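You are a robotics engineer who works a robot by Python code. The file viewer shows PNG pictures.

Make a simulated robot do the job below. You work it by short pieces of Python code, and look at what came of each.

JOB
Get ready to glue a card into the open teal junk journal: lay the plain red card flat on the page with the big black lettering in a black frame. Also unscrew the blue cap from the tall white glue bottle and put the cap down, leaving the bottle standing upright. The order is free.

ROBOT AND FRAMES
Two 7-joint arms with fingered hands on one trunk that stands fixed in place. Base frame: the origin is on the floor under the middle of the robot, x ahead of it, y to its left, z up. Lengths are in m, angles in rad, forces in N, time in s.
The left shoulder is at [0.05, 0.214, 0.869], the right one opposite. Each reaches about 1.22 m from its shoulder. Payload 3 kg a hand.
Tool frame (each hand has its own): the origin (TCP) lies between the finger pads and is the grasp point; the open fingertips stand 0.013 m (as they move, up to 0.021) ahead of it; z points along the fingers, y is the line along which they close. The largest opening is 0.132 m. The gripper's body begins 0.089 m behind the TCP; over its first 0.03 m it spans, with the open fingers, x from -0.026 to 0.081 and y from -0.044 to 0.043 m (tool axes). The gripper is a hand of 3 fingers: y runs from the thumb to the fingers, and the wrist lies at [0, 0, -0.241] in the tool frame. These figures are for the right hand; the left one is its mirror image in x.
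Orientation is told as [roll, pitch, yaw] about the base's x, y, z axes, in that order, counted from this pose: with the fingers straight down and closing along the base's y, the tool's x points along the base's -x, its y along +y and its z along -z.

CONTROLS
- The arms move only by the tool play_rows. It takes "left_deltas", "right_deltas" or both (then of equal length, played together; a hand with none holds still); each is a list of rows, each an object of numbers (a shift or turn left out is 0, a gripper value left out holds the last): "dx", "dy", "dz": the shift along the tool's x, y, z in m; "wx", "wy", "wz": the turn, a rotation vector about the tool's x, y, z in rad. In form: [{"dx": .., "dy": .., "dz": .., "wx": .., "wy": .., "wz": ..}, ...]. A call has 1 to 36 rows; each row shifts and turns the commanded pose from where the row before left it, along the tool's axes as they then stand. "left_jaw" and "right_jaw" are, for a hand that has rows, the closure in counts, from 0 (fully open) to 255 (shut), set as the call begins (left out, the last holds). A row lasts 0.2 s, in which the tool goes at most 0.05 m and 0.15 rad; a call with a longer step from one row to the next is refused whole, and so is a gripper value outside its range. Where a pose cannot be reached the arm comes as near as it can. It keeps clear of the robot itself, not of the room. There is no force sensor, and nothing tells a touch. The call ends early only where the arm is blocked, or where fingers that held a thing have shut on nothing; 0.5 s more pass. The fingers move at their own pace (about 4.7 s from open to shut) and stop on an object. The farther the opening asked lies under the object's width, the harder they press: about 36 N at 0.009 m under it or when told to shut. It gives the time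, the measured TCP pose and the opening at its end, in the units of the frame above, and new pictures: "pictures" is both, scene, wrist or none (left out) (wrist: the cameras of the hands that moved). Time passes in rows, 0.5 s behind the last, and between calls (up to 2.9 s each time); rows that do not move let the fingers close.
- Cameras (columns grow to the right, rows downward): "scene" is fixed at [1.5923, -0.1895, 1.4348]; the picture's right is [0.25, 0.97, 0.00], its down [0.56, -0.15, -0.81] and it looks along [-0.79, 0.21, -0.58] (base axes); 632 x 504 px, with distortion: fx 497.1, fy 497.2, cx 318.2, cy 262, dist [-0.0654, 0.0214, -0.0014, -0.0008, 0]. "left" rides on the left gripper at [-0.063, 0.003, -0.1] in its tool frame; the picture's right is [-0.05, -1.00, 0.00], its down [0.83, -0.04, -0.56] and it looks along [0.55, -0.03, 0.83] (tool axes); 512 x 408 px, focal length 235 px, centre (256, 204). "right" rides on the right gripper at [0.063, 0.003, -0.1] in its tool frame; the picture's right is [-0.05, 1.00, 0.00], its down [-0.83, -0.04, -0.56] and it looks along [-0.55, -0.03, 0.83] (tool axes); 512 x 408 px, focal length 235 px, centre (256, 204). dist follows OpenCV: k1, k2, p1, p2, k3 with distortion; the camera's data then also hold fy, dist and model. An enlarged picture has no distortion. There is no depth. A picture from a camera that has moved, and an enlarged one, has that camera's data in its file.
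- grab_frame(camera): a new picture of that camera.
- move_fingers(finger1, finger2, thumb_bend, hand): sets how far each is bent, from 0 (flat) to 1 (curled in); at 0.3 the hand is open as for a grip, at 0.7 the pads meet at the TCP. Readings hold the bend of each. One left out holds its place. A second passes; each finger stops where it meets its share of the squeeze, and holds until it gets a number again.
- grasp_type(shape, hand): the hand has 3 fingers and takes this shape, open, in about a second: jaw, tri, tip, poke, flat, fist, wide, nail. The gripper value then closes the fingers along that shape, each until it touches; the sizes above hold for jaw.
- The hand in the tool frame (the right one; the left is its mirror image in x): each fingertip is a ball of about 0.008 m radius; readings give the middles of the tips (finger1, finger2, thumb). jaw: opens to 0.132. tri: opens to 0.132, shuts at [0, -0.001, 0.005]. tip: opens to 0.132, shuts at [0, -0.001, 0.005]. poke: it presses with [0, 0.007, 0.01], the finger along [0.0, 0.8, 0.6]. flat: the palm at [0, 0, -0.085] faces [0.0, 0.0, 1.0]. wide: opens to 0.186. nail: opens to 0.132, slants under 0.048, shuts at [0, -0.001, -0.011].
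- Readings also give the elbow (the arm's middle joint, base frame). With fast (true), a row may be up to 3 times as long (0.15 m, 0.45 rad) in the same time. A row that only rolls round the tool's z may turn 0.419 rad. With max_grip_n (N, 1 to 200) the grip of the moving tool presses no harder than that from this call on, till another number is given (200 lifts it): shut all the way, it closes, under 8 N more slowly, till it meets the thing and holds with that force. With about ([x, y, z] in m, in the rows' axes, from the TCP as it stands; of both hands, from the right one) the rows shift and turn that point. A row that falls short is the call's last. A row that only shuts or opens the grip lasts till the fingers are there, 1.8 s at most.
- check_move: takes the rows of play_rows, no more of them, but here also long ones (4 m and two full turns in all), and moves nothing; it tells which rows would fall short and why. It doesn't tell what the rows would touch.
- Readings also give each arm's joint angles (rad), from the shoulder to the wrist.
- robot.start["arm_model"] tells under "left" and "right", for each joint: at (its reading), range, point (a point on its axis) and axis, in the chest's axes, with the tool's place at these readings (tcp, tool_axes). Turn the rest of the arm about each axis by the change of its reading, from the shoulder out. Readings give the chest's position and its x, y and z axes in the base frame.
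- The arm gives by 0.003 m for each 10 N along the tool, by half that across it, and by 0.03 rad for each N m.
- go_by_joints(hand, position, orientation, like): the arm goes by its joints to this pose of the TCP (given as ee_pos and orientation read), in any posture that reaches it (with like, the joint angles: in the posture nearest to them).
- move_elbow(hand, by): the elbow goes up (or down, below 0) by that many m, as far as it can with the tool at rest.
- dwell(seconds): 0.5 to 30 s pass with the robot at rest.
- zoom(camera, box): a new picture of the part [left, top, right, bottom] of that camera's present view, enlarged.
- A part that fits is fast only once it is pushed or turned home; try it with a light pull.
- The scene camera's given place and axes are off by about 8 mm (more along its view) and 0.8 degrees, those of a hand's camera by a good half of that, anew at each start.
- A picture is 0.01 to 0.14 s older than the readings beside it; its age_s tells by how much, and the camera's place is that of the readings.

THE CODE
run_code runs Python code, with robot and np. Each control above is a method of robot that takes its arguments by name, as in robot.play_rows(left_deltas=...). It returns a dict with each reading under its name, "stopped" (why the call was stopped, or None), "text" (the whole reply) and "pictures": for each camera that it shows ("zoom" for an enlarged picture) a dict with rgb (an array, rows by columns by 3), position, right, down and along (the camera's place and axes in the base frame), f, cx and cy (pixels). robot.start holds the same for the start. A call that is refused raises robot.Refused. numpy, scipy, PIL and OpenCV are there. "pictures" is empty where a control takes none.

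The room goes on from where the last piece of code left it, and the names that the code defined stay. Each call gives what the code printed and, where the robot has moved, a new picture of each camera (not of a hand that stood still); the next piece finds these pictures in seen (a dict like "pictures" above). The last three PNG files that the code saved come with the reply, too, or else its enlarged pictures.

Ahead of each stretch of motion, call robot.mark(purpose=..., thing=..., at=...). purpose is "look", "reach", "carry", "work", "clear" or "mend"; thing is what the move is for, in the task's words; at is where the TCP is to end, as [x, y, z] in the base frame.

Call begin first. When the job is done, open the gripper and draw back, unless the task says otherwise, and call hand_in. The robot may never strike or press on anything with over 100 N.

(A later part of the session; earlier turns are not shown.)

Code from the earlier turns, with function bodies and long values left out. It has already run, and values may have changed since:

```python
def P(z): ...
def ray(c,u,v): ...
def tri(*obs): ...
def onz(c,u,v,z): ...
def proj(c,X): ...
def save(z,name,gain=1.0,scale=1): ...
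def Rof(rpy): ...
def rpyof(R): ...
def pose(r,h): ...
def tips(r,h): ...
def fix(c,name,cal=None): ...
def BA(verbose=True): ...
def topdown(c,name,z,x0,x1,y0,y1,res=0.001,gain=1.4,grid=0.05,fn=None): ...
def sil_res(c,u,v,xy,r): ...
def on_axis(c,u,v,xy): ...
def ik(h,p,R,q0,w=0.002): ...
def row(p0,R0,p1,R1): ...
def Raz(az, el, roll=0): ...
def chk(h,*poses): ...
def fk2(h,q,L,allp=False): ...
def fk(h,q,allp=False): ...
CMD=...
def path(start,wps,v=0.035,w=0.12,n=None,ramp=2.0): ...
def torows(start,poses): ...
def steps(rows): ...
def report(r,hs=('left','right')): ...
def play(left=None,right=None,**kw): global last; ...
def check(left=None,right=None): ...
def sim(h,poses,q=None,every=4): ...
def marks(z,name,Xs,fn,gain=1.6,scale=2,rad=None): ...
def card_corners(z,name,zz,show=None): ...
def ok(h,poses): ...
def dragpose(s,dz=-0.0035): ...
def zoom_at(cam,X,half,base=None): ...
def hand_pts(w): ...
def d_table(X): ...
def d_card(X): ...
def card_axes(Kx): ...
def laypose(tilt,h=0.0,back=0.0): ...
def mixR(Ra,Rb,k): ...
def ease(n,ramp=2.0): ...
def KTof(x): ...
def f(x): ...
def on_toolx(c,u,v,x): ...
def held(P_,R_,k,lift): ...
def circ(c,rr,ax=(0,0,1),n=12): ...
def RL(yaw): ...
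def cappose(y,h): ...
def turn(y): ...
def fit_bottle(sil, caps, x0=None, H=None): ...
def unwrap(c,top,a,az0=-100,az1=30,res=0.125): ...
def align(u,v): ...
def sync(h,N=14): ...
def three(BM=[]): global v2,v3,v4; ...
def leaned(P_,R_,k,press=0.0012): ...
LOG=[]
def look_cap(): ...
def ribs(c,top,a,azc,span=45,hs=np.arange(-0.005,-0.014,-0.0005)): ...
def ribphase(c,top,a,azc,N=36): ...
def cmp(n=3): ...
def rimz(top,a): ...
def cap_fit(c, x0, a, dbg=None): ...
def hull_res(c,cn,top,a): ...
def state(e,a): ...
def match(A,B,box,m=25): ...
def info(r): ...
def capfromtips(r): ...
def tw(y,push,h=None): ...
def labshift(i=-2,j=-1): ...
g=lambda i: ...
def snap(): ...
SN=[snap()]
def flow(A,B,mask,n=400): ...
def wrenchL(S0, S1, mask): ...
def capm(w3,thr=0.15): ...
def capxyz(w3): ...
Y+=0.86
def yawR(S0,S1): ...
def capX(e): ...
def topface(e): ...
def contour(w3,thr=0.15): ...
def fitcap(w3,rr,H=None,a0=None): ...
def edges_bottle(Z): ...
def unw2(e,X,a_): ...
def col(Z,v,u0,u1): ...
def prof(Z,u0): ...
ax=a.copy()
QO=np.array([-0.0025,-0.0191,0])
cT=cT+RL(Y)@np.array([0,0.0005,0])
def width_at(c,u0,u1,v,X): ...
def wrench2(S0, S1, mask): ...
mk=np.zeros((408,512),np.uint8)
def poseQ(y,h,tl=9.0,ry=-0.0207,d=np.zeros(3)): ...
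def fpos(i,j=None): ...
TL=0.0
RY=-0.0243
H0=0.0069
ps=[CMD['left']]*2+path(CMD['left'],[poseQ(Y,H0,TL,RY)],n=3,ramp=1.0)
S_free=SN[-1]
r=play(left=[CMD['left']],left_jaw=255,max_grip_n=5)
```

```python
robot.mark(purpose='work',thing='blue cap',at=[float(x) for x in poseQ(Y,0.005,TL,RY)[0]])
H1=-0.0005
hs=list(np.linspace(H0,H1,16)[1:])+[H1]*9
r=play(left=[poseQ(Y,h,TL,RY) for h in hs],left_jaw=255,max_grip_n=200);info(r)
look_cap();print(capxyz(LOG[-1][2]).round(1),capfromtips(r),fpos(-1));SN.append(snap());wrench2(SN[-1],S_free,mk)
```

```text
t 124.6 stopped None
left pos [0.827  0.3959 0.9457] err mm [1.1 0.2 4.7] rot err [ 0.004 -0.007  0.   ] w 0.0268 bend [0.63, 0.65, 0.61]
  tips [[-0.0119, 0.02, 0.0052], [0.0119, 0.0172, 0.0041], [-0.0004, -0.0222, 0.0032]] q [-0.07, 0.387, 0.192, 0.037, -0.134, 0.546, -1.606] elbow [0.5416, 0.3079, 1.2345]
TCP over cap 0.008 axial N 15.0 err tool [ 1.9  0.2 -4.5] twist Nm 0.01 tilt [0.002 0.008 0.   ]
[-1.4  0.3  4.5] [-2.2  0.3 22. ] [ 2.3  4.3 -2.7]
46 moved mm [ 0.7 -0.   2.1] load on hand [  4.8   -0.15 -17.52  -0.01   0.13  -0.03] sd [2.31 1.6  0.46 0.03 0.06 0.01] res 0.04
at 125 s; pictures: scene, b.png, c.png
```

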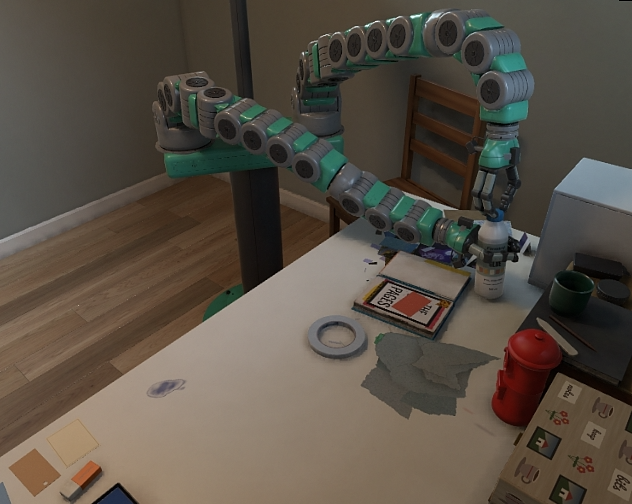

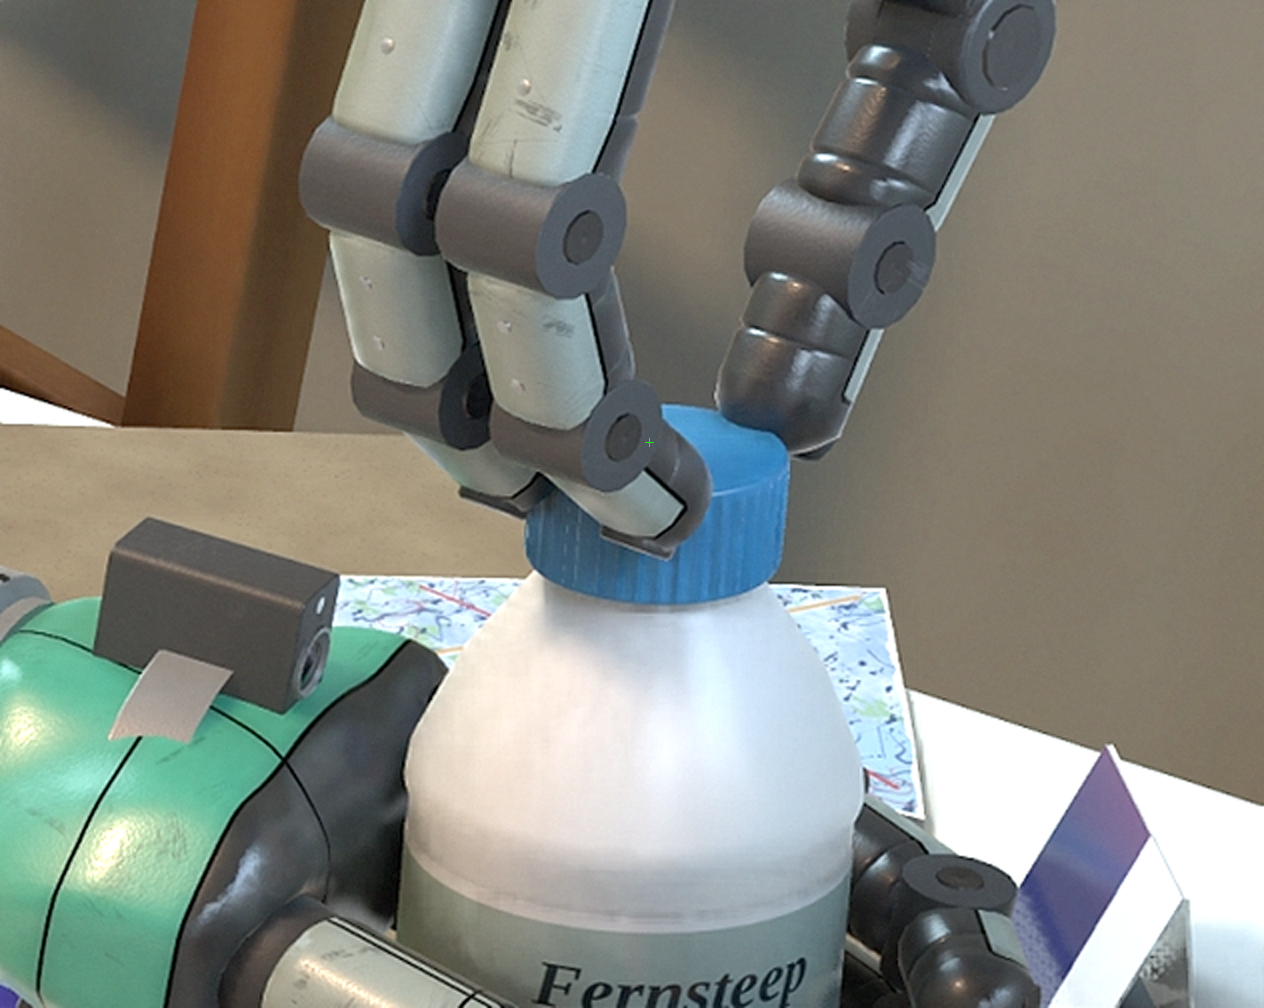

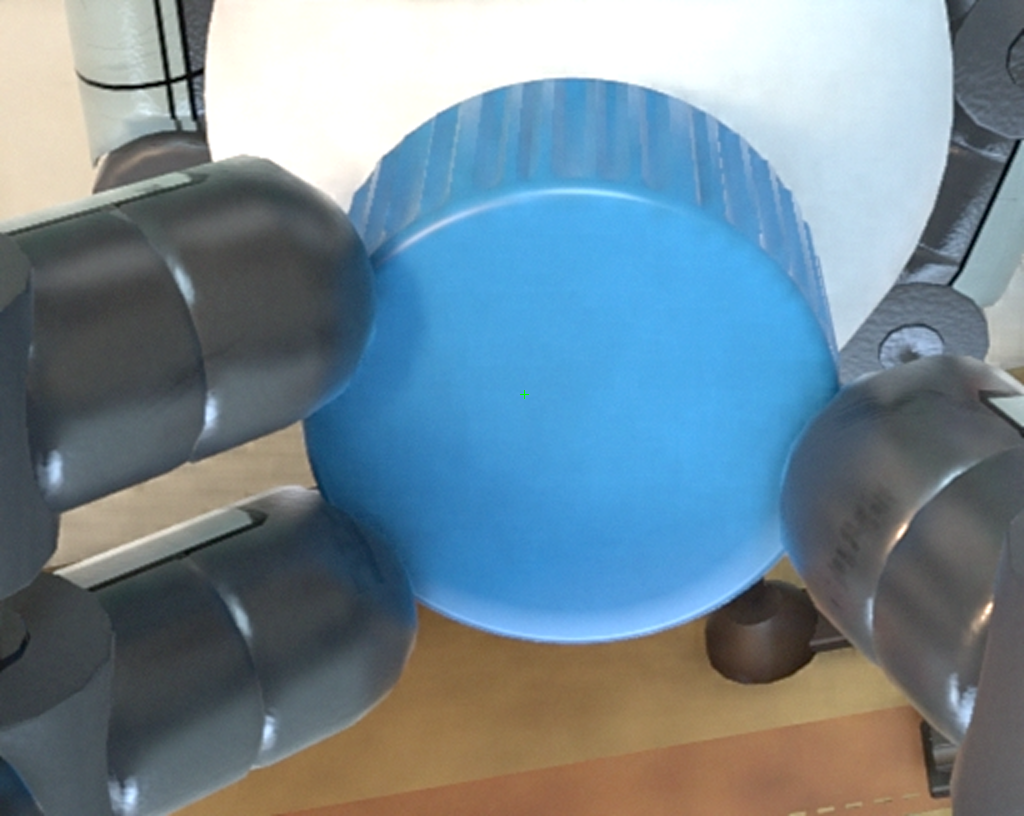

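```python
r=robot.dwell(seconds=2.0);last=r;report(r,['left']);info(r)
look_cap();print(capxyz(LOG[-1][2]).round(1),capfromtips(r),fpos(-1));SN.append(snap());wrench2(SN[-1],S_free,mk)
```

```text
t 126.6 stopped None
left pos [0.827  0.3959 0.9459] err mm [1.1 0.2 4.9] rot err [ 0.003 -0.007  0.   ] w 0.0259 bend [0.63, 0.64, 0.61]
  tips [[-0.0125, 0.0191, 0.0043], [0.0121, 0.0168, 0.0051], [-0.0004, -0.0222, 0.0032]] q [-0.07, 0.387, 0.192, 0.037, -0.134, 0.546, -1.606] elbow [0.5414, 0.3056, 1.2349]
TCP over cap 0.0082 axial N 16.0 err tool [ 1.9  0.2 -4.7] twist Nm 0.01 tilt [0.001 0.008 0.   ]
[-1.5  0.3  4.7] [-1.9  0.1 21.8] [ 1.6  1.4 -0.6]
48 moved mm [0.8 0.1 2. ] load on hand [  5.59   0.45 -18.08  -0.01   0.12  -0.03] sd [2.2  1.46 0.45 0.03 0.06 0.01] res 0.04
at 127 s; pictures: scene, b.png, c.png
```

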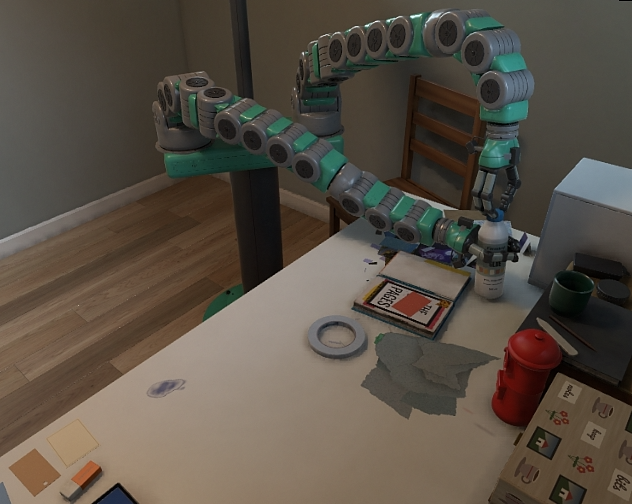

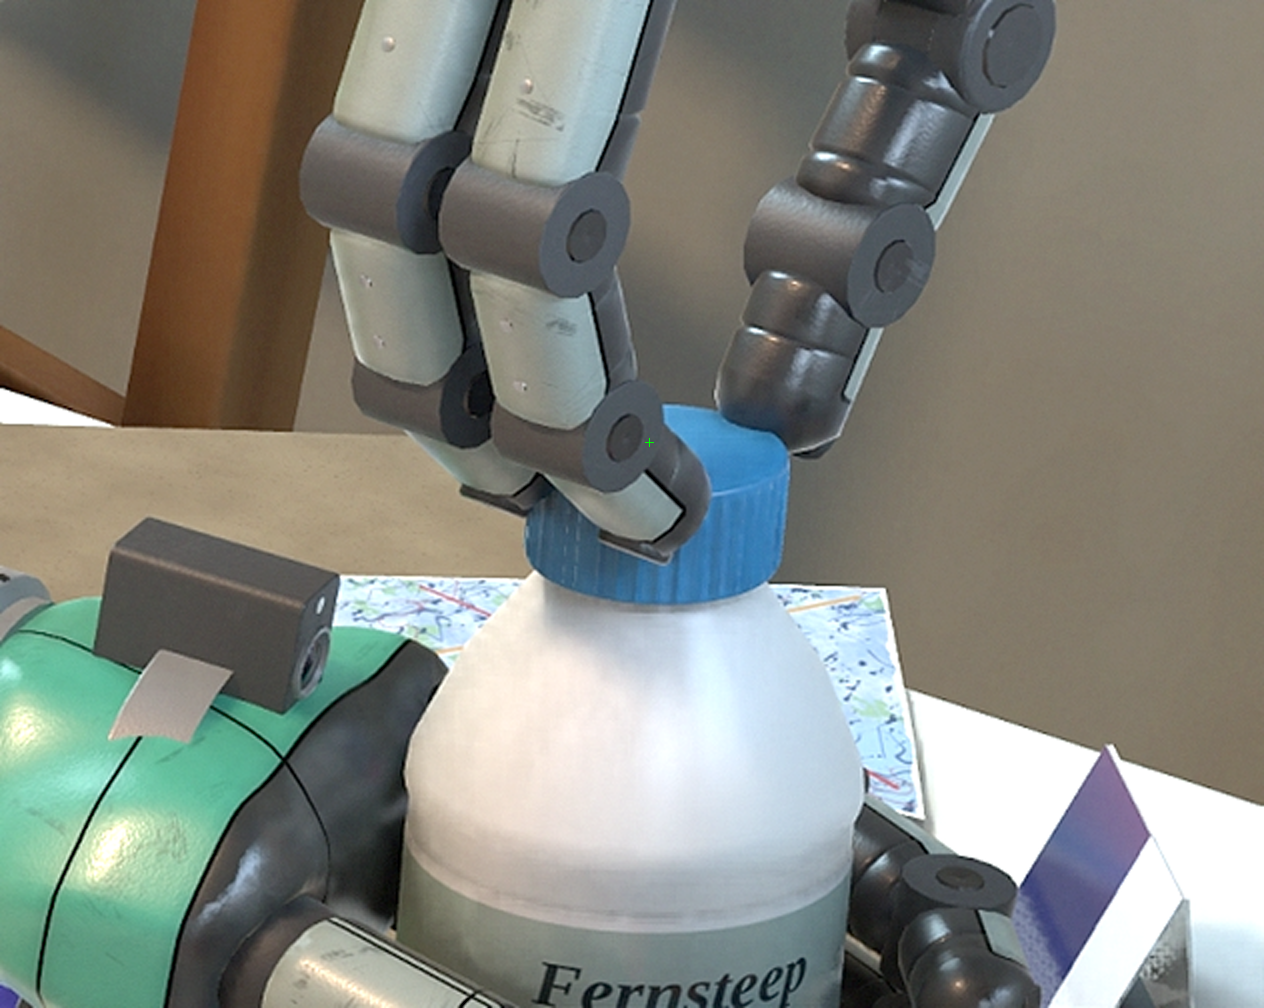

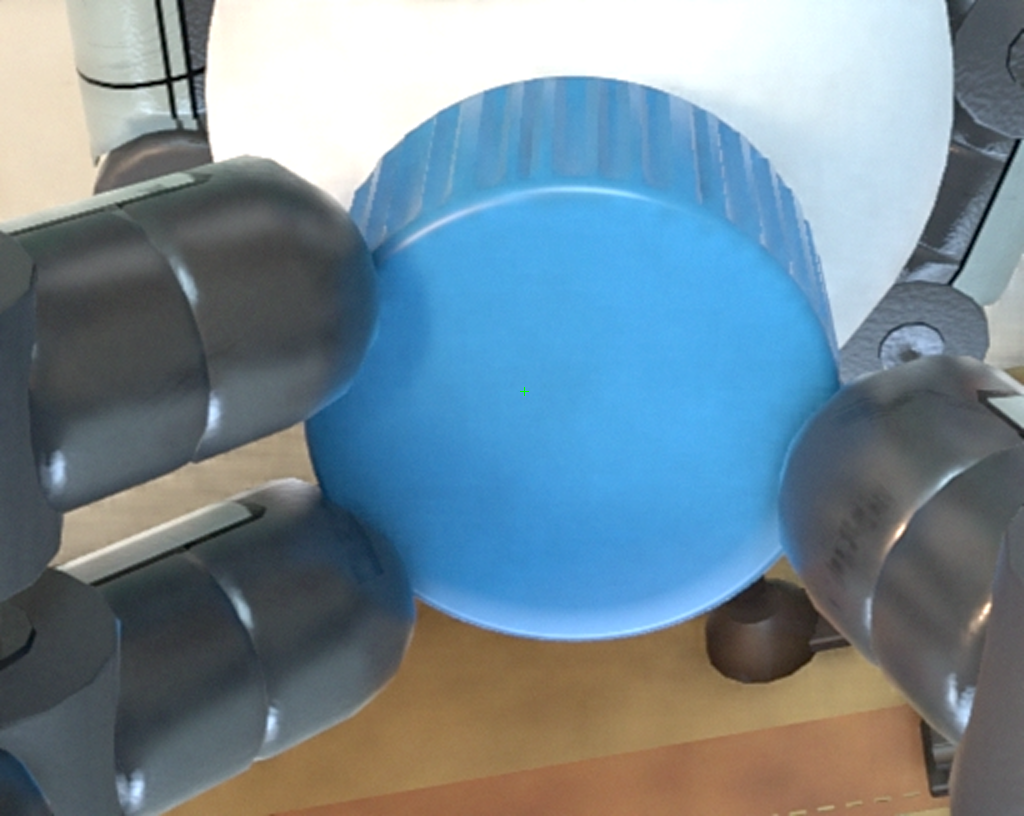

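```python
pc,Rc=CMD['left'];off=np.array([-0.0012,0.0003,0]);c_=pc+Rc@off;HC=(c_-cT)@ax;cT=c_-HC*ax;print(HC)
Ya=Y;Y=Ya+0.17
r=play(left=[cappose(Ya+0.085,HC),cappose(Y,HC)]);info(r)
look_cap();print(capxyz(LOG[-1][2]).round(1),capfromtips(r),fpos(-1));SN.append(snap());wrench2(SN[-1],S_free,mk)
def cmp2(n): save({'rgb':np.vstack([P(e[2])['rgb'][15:135,130:440] for e in LOG[-n:]])},'a.png',1.7,3)
cmp2(2)
```

```text
0.0035000000000000647
t 127.5 stopped None
left pos [0.8272 0.3958 0.946 ] err mm [ 1.4 -0.1  5.1] rot err [ 0.006 -0.003 -0.01 ] w 0.027 bend [0.63, 0.64, 0.61]
  tips [[-0.0122, 0.02, 0.0041], [0.0119, 0.0184, 0.0056], [-0.0005, -0.0236, 0.0049]] q [-0.126, 0.401, 0.227, 0.012, -0.141, 0.564, -1.473] elbow [0.5449, 0.3013, 1.2236]
TCP over cap 0.0083 axial N 16.0 err tool [ 2.   0.9 -4.8] twist Nm 0.34 tilt [0.002 0.005 0.01 ]
[-1.6 -0.1  4. ] [-1.4 -0.2 22.9] [-1.4 -4.6  8.6]
32 moved mm [ 2.  -0.2  2.7] load on hand [ 13.35   2.03 -15.58  -0.08  -0.     0.35] sd [3.38 2.09 0.57 0.04 0.09 0.01] res 0.06
at 127 s; pictures: scene, left, b.png, c.png, a.png
```

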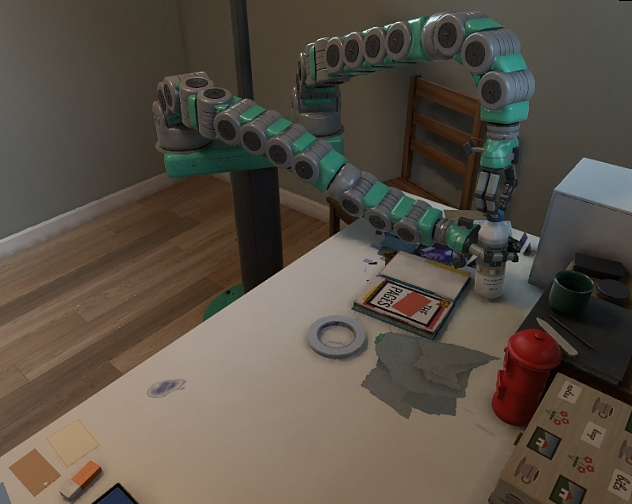

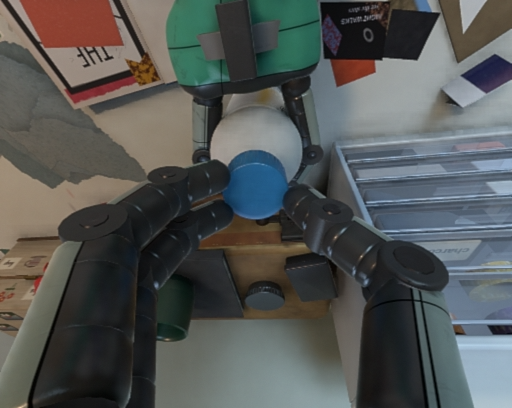

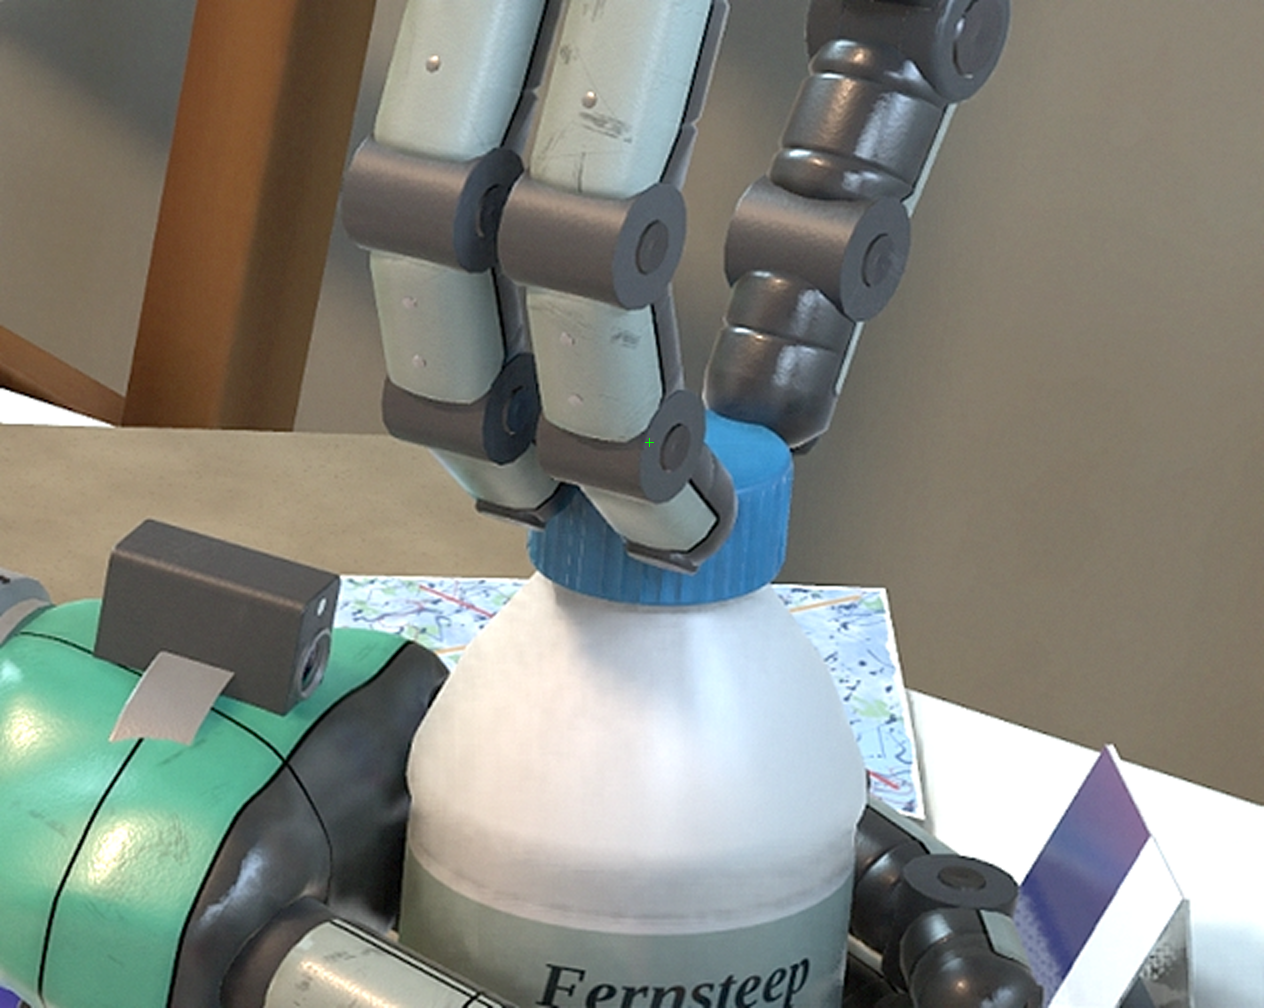

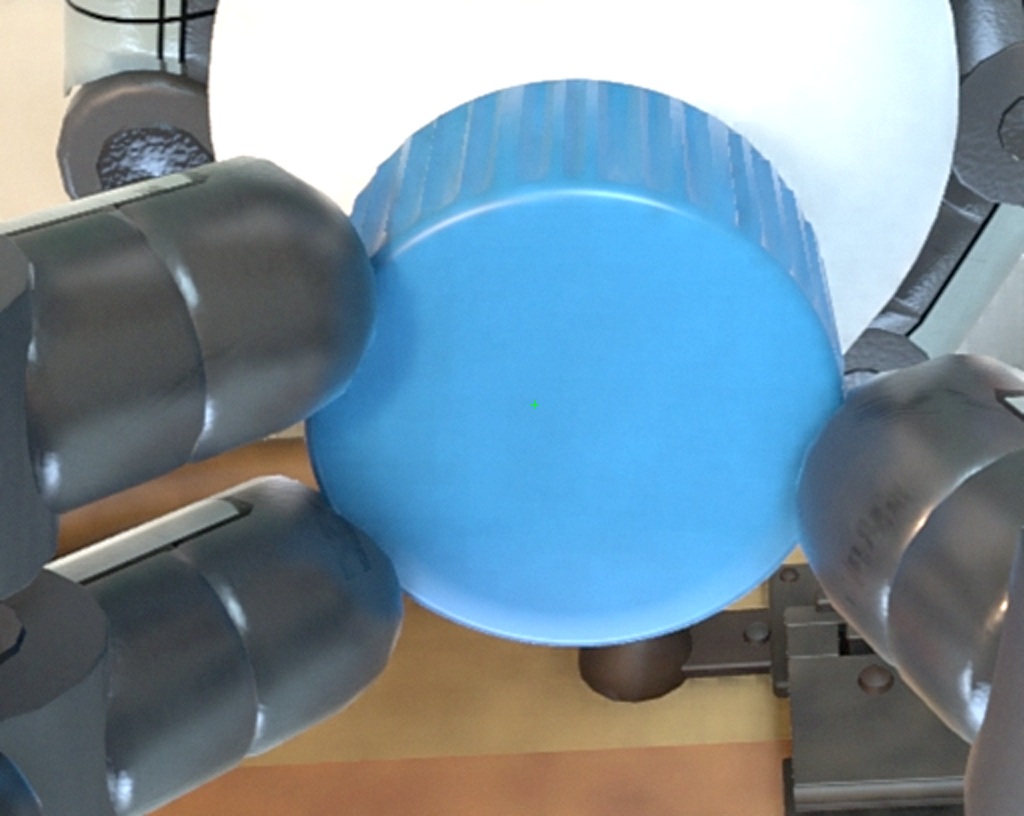

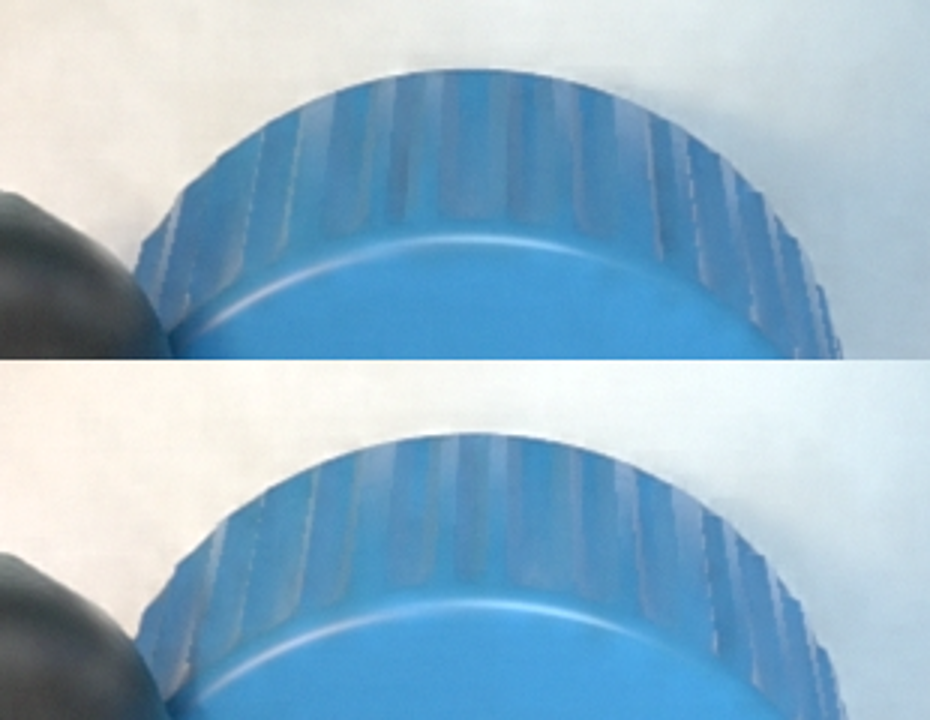

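```python
r=robot.dwell(seconds=3.0);last=r;report(r,['left']);info(r)
look_cap();print(capxyz(LOG[-1][2]).round(1),capfromtips(r),fpos(-1));SN.append(snap());wrench2(SN[-1],S_free,mk);wrench2(SN[-1],SN[-2],mk)
```

```text
t 130.5 stopped None
left pos [0.8269 0.3959 0.946 ] err mm [1.1 0.  5.1] rot err [ 0.006 -0.003 -0.008] w 0.0253 bend [0.63, 0.64, 0.61]
  tips [[-0.0119, 0.0203, 0.0052], [0.0119, 0.0184, 0.0056], [-0.0005, -0.0236, 0.0049]] q [-0.126, 0.401, 0.227, 0.014, -0.141, 0.564, -1.471] elbow [0.5418, 0.3005, 1.2214]
TCP over cap 0.0083 axial N 16.0 err tool [ 1.8  0.6 -4.8] twist Nm 0.27 tilt [0.002 0.005 0.008]
[-1.4  0.1  4. ] [-1.6 -0.2 22.9] [-2.4 -1.7 -0.6]
30 moved mm [ 1.4 -0.2  2.5] load on hand [  9.93   1.68 -16.29  -0.04   0.04   0.29] sd [3.51 2.25 0.6  0.04 0.09 0.01] res 0.08
70 moved mm [-0.4 -0.1 -0.2] load on hand [-2.69 -0.64 -0.52  0.03  0.02 -0.05] sd [1.96 1.13 0.41 0.02 0.05 0.  ] res 0.03
at 130 s; pictures: scene, b.png, c.png
```

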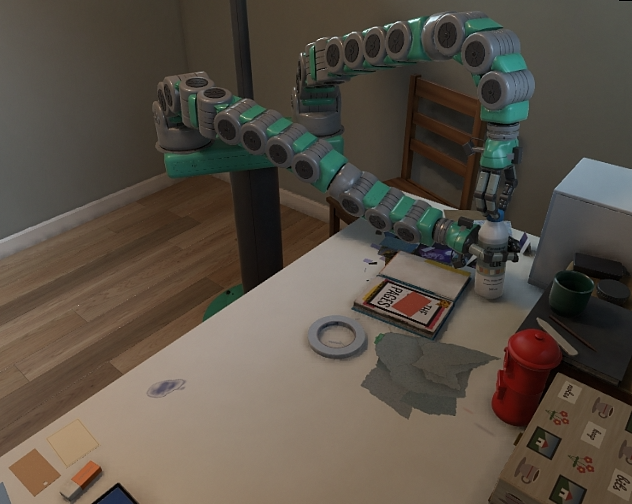

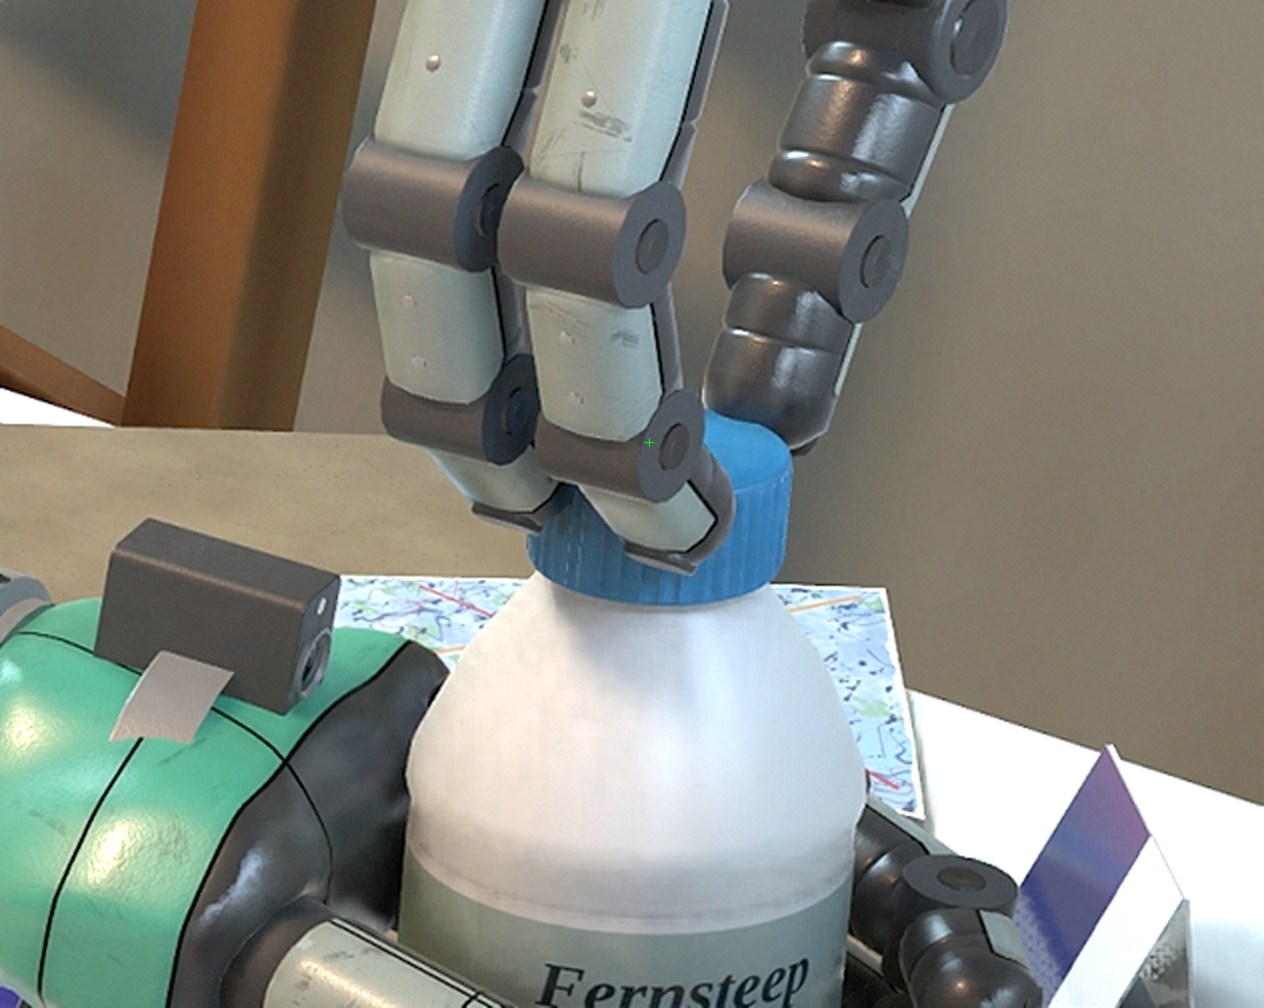

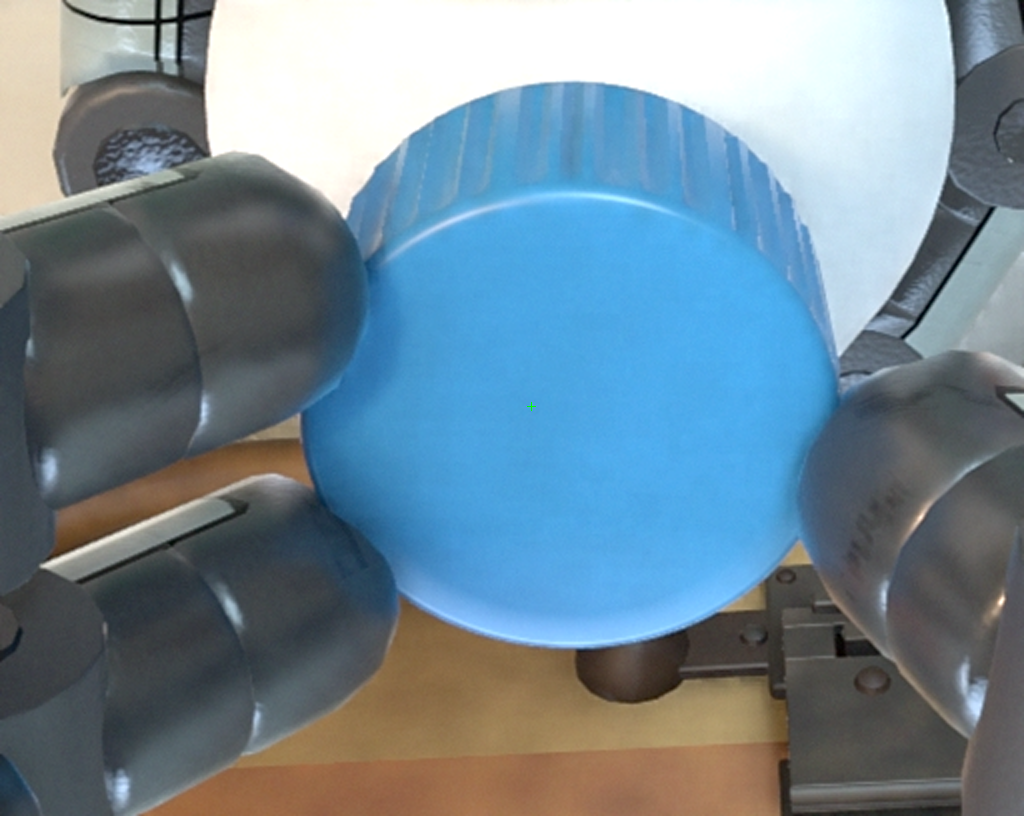

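```python
off=np.array([-0.0008,0.0015,0]);HT=0.0128
robot.mark(purpose='mend',thing='blue cap',at=[float(x) for x in cappose(Y,HT)[0]])
r=play(left=[cappose(Y-0.015,0.0075),cappose(Y-0.02,0.0095),cappose(Y-0.02,HT)],left_jaw=204);Y-=0.02;info(r)
look_cap();print(capxyz(LOG[-1][2]).round(1),capfromtips(r));SN.append(snap());wrench2(SN[-1],S_free,mk)
```

```text
t 131.6 stopped None
left pos [0.8244 0.3964 0.9494] err mm [ 0.9 -0.1 -0.6] rot err [-0.    -0.008  0.004] w 0.0259 bend [0.62, 0.63, 0.61]
  tips [[-0.0124, 0.0204, 0.0046], [0.0113, 0.0199, 0.0062], [-0.0005, -0.0236, 0.0049]] q [-0.126, 0.394, 0.227, 0.021, -0.15, 0.56, -1.478] elbow [0.5406, 0.3033, 1.2285]
TCP over cap 0.012 axial N -3.0 err tool [0.7 0.4 0.8] twist Nm -0.13 tilt [-0.003  0.007 -0.004]
[-0.6  1.5  8. ] [-1.   0.1 23.3]
36 moved mm [-0.3 -1.7 -2.2] load on hand [ 2.93 -2.55 -1.11 -0.12  0.02 -0.11] sd [3.17 1.97 0.52 0.04 0.08 0.01] res 0.04
at 132 s; pictures: scene, left, b.png, c.png
```

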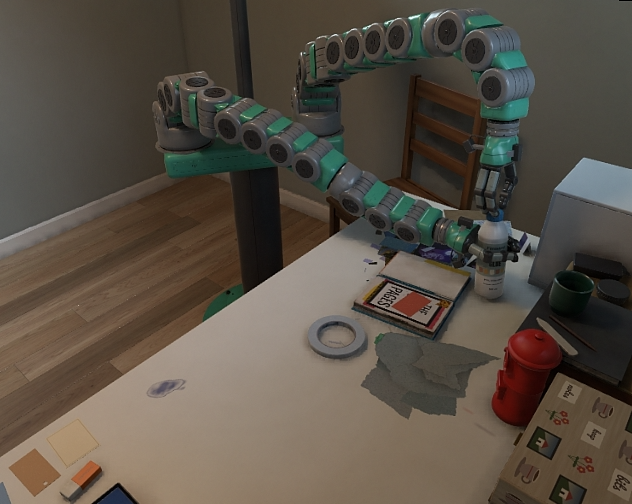

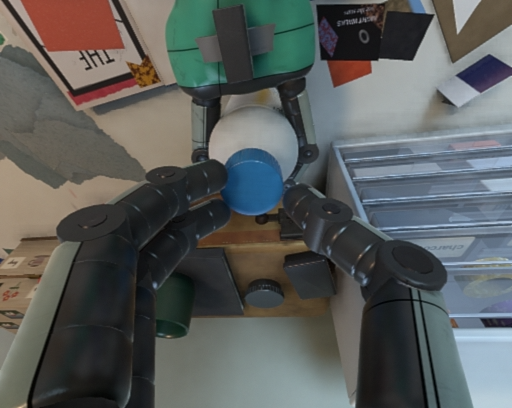

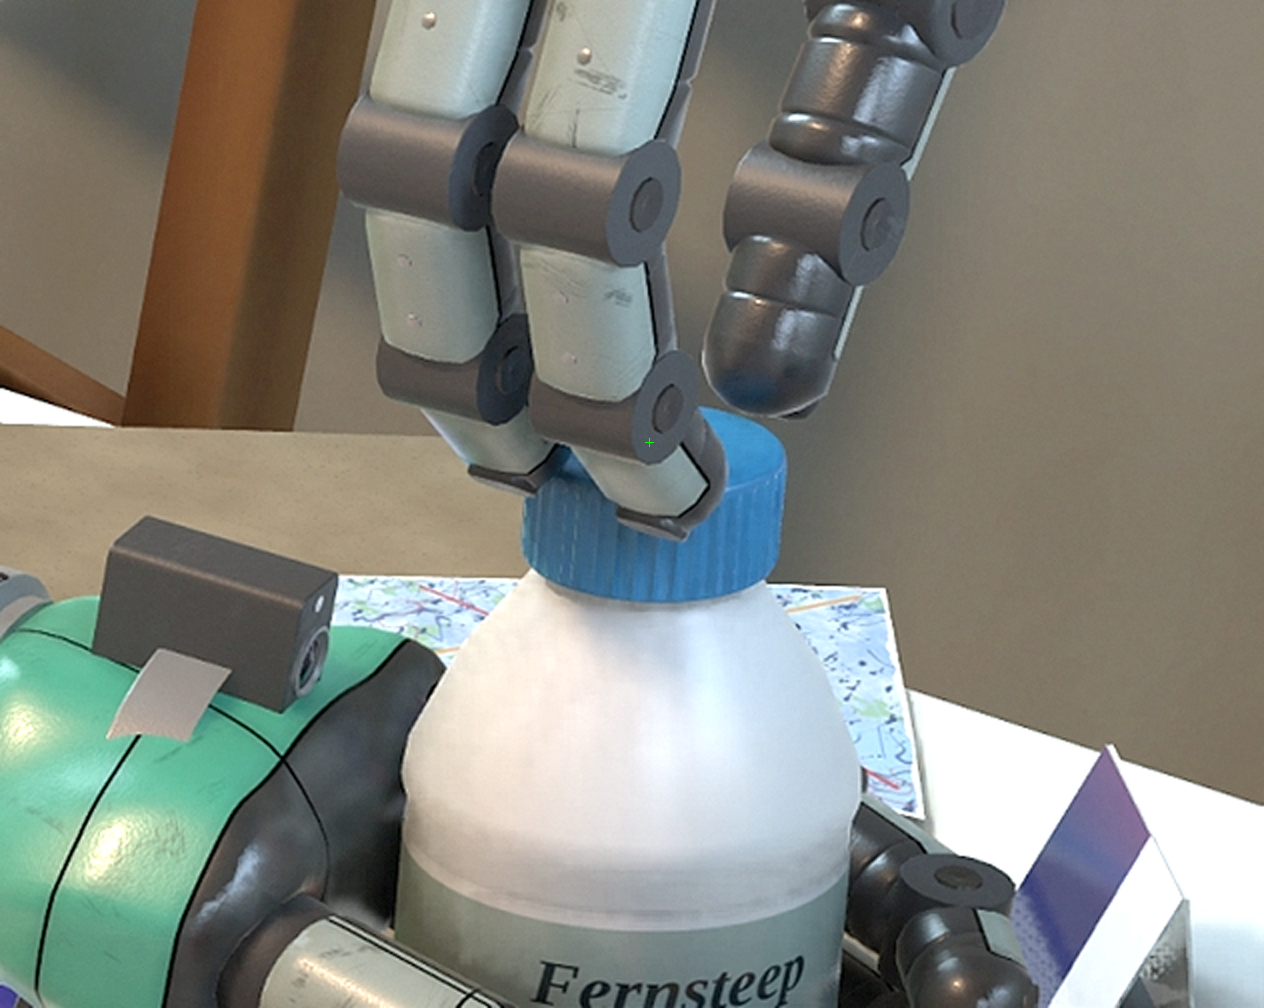

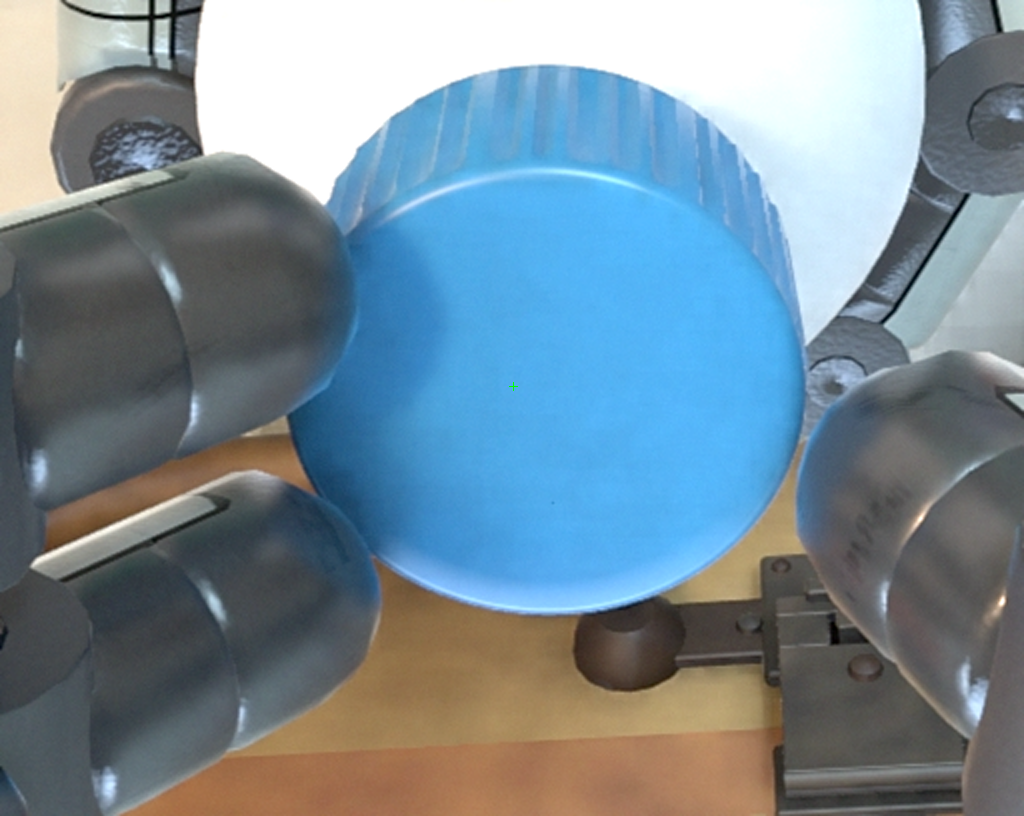

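```python
off=np.array([-0.0008,0.0010,0]);HT=0.0132
r=play(left=[cappose(Y,HT)],left_jaw=212);info(r)
look_cap();cq=capxyz(LOG[-1][2]);print(cq.round(1),capfromtips(r),fpos(-1));SN.append(snap());S_free=SN[-1]
print('radial',np.linalg.norm(np.array(r['left_fingertips'])[:,:2]*1000-cq[:2],axis=1).round(1))
```

```text
t 132.3 stopped None
left pos [0.8251 0.3964 0.9501] err mm [ 1.5  0.4 -0.3] rot err [-0.    -0.008  0.004] w 0.0236 bend [0.64, 0.64, 0.63]
  tips [[-0.0117, 0.0202, 0.0049], [0.0121, 0.0197, 0.0055], [0.0001, -0.0205, 0.0034]] q [-0.124, 0.396, 0.227, 0.016, -0.145, 0.564, -1.478] elbow [0.5423, 0.3028, 1.2278]
TCP over cap 0.0126 axial N -2.0 err tool [1.4 0.3 0.6] twist Nm -0.13 tilt [-0.003  0.007 -0.004]
[-1.2  1.2  8.4] [-0.2  1.7 21.8] [ 15.2   6.6 -22.3]
radial [21.7 22.8 21.7]
at 132 s; pictures: scene, b.png, c.png
```

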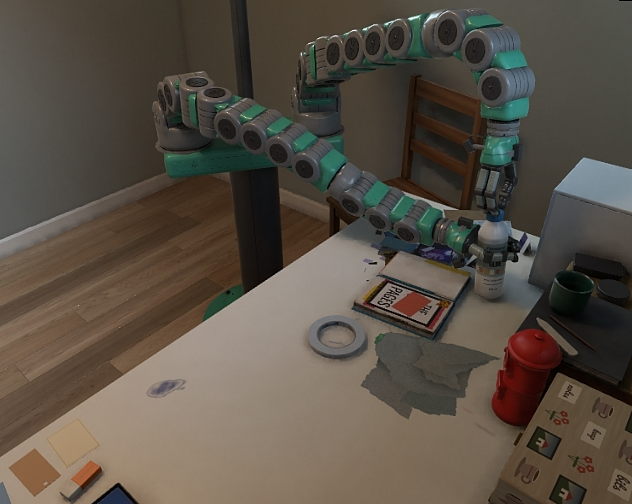

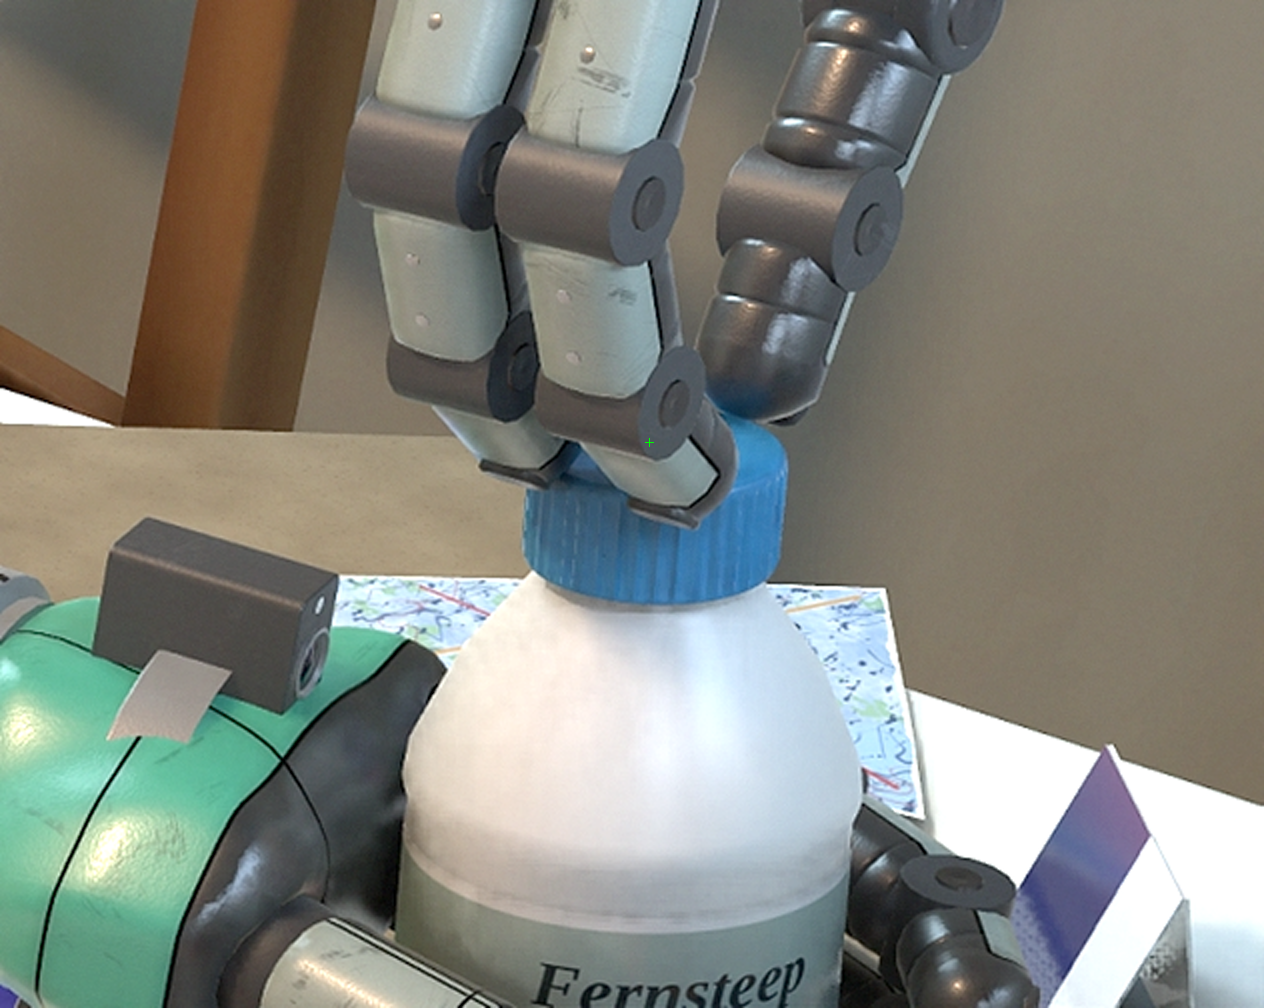

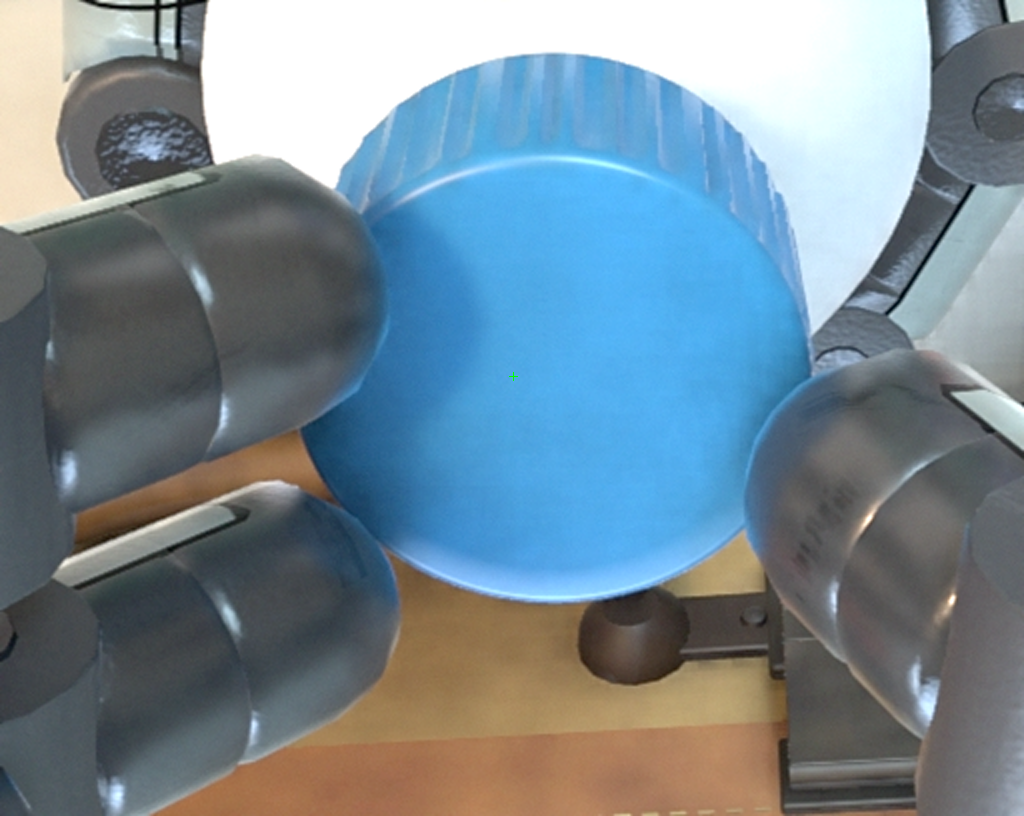

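```python
robot.mark(purpose='work',thing='blue cap',at=[float(x) for x in cappose(Y+0.56,0.010)[0]])
Ya=Y;Y=Ya+0.56;off=np.array([-0.0002,0.0010,0])
ps=[cappose(Ya+dy,h) for dy,h in ((0,0.0117),(0,0.0075),(0,0.0035),(0,0.0005),(0.01,-0.003),(0.19,-0.009),(0.56,-0.009))]
r=play(left=ps,left_jaw=255,max_grip_n=200,fast=True);report(r,['right']);info(r)
look_cap();cq=capxyz(LOG[-1][2]);print(cq.round(1),capfromtips(r));SN.append(snap());cmp2(2)
```

```text
t 134.1 stopped None
left pos [0.8264 0.3948 0.932 ] err mm [ 0.4 -1.4  3.7] rot err [ 0.002  0.002 -0.014] w 0.0228 bend [0.65, 0.63, 0.61]
  tips [[-0.0117, 0.0162, 0.005], [0.011, 0.0175, 0.0071], [0.0004, -0.0249, 0.0032]] q [-0.187, 0.414, 0.265, -0.002, -0.145, 0.569, -0.958] elbow [0.5468, 0.2964, 1.209]
t 134.1 stopped None
right pos [0.8762 0.4312 0.8584] err mm [0.5 1.4 1.4] rot err [-0.007  0.004  0.004] w 0.014 bend [0.74, 0.74, 0.66]
  tips [[0.0118, 0.002, 0.0006], [-0.0117, 0.0014, -0.0014], [-0.0002, -0.0089, -0.0008]] q [-0.286, 0.578, -0.26, 0.079, 0.311, -0.171, -1.977] elbow [0.4922, 0.0929, 0.9463]
TCP over cap -0.0054 axial N 12.0 err tool [-0.5  1.5 -3.6] twist Nm 0.47 tilt [ 0.001 -0.001  0.014]
[ 3.3 -1.  -5.9] [ 0.7 -2.2 22.2]
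at 134 s; pictures: scene, left, b.png, c.png, a.png
```

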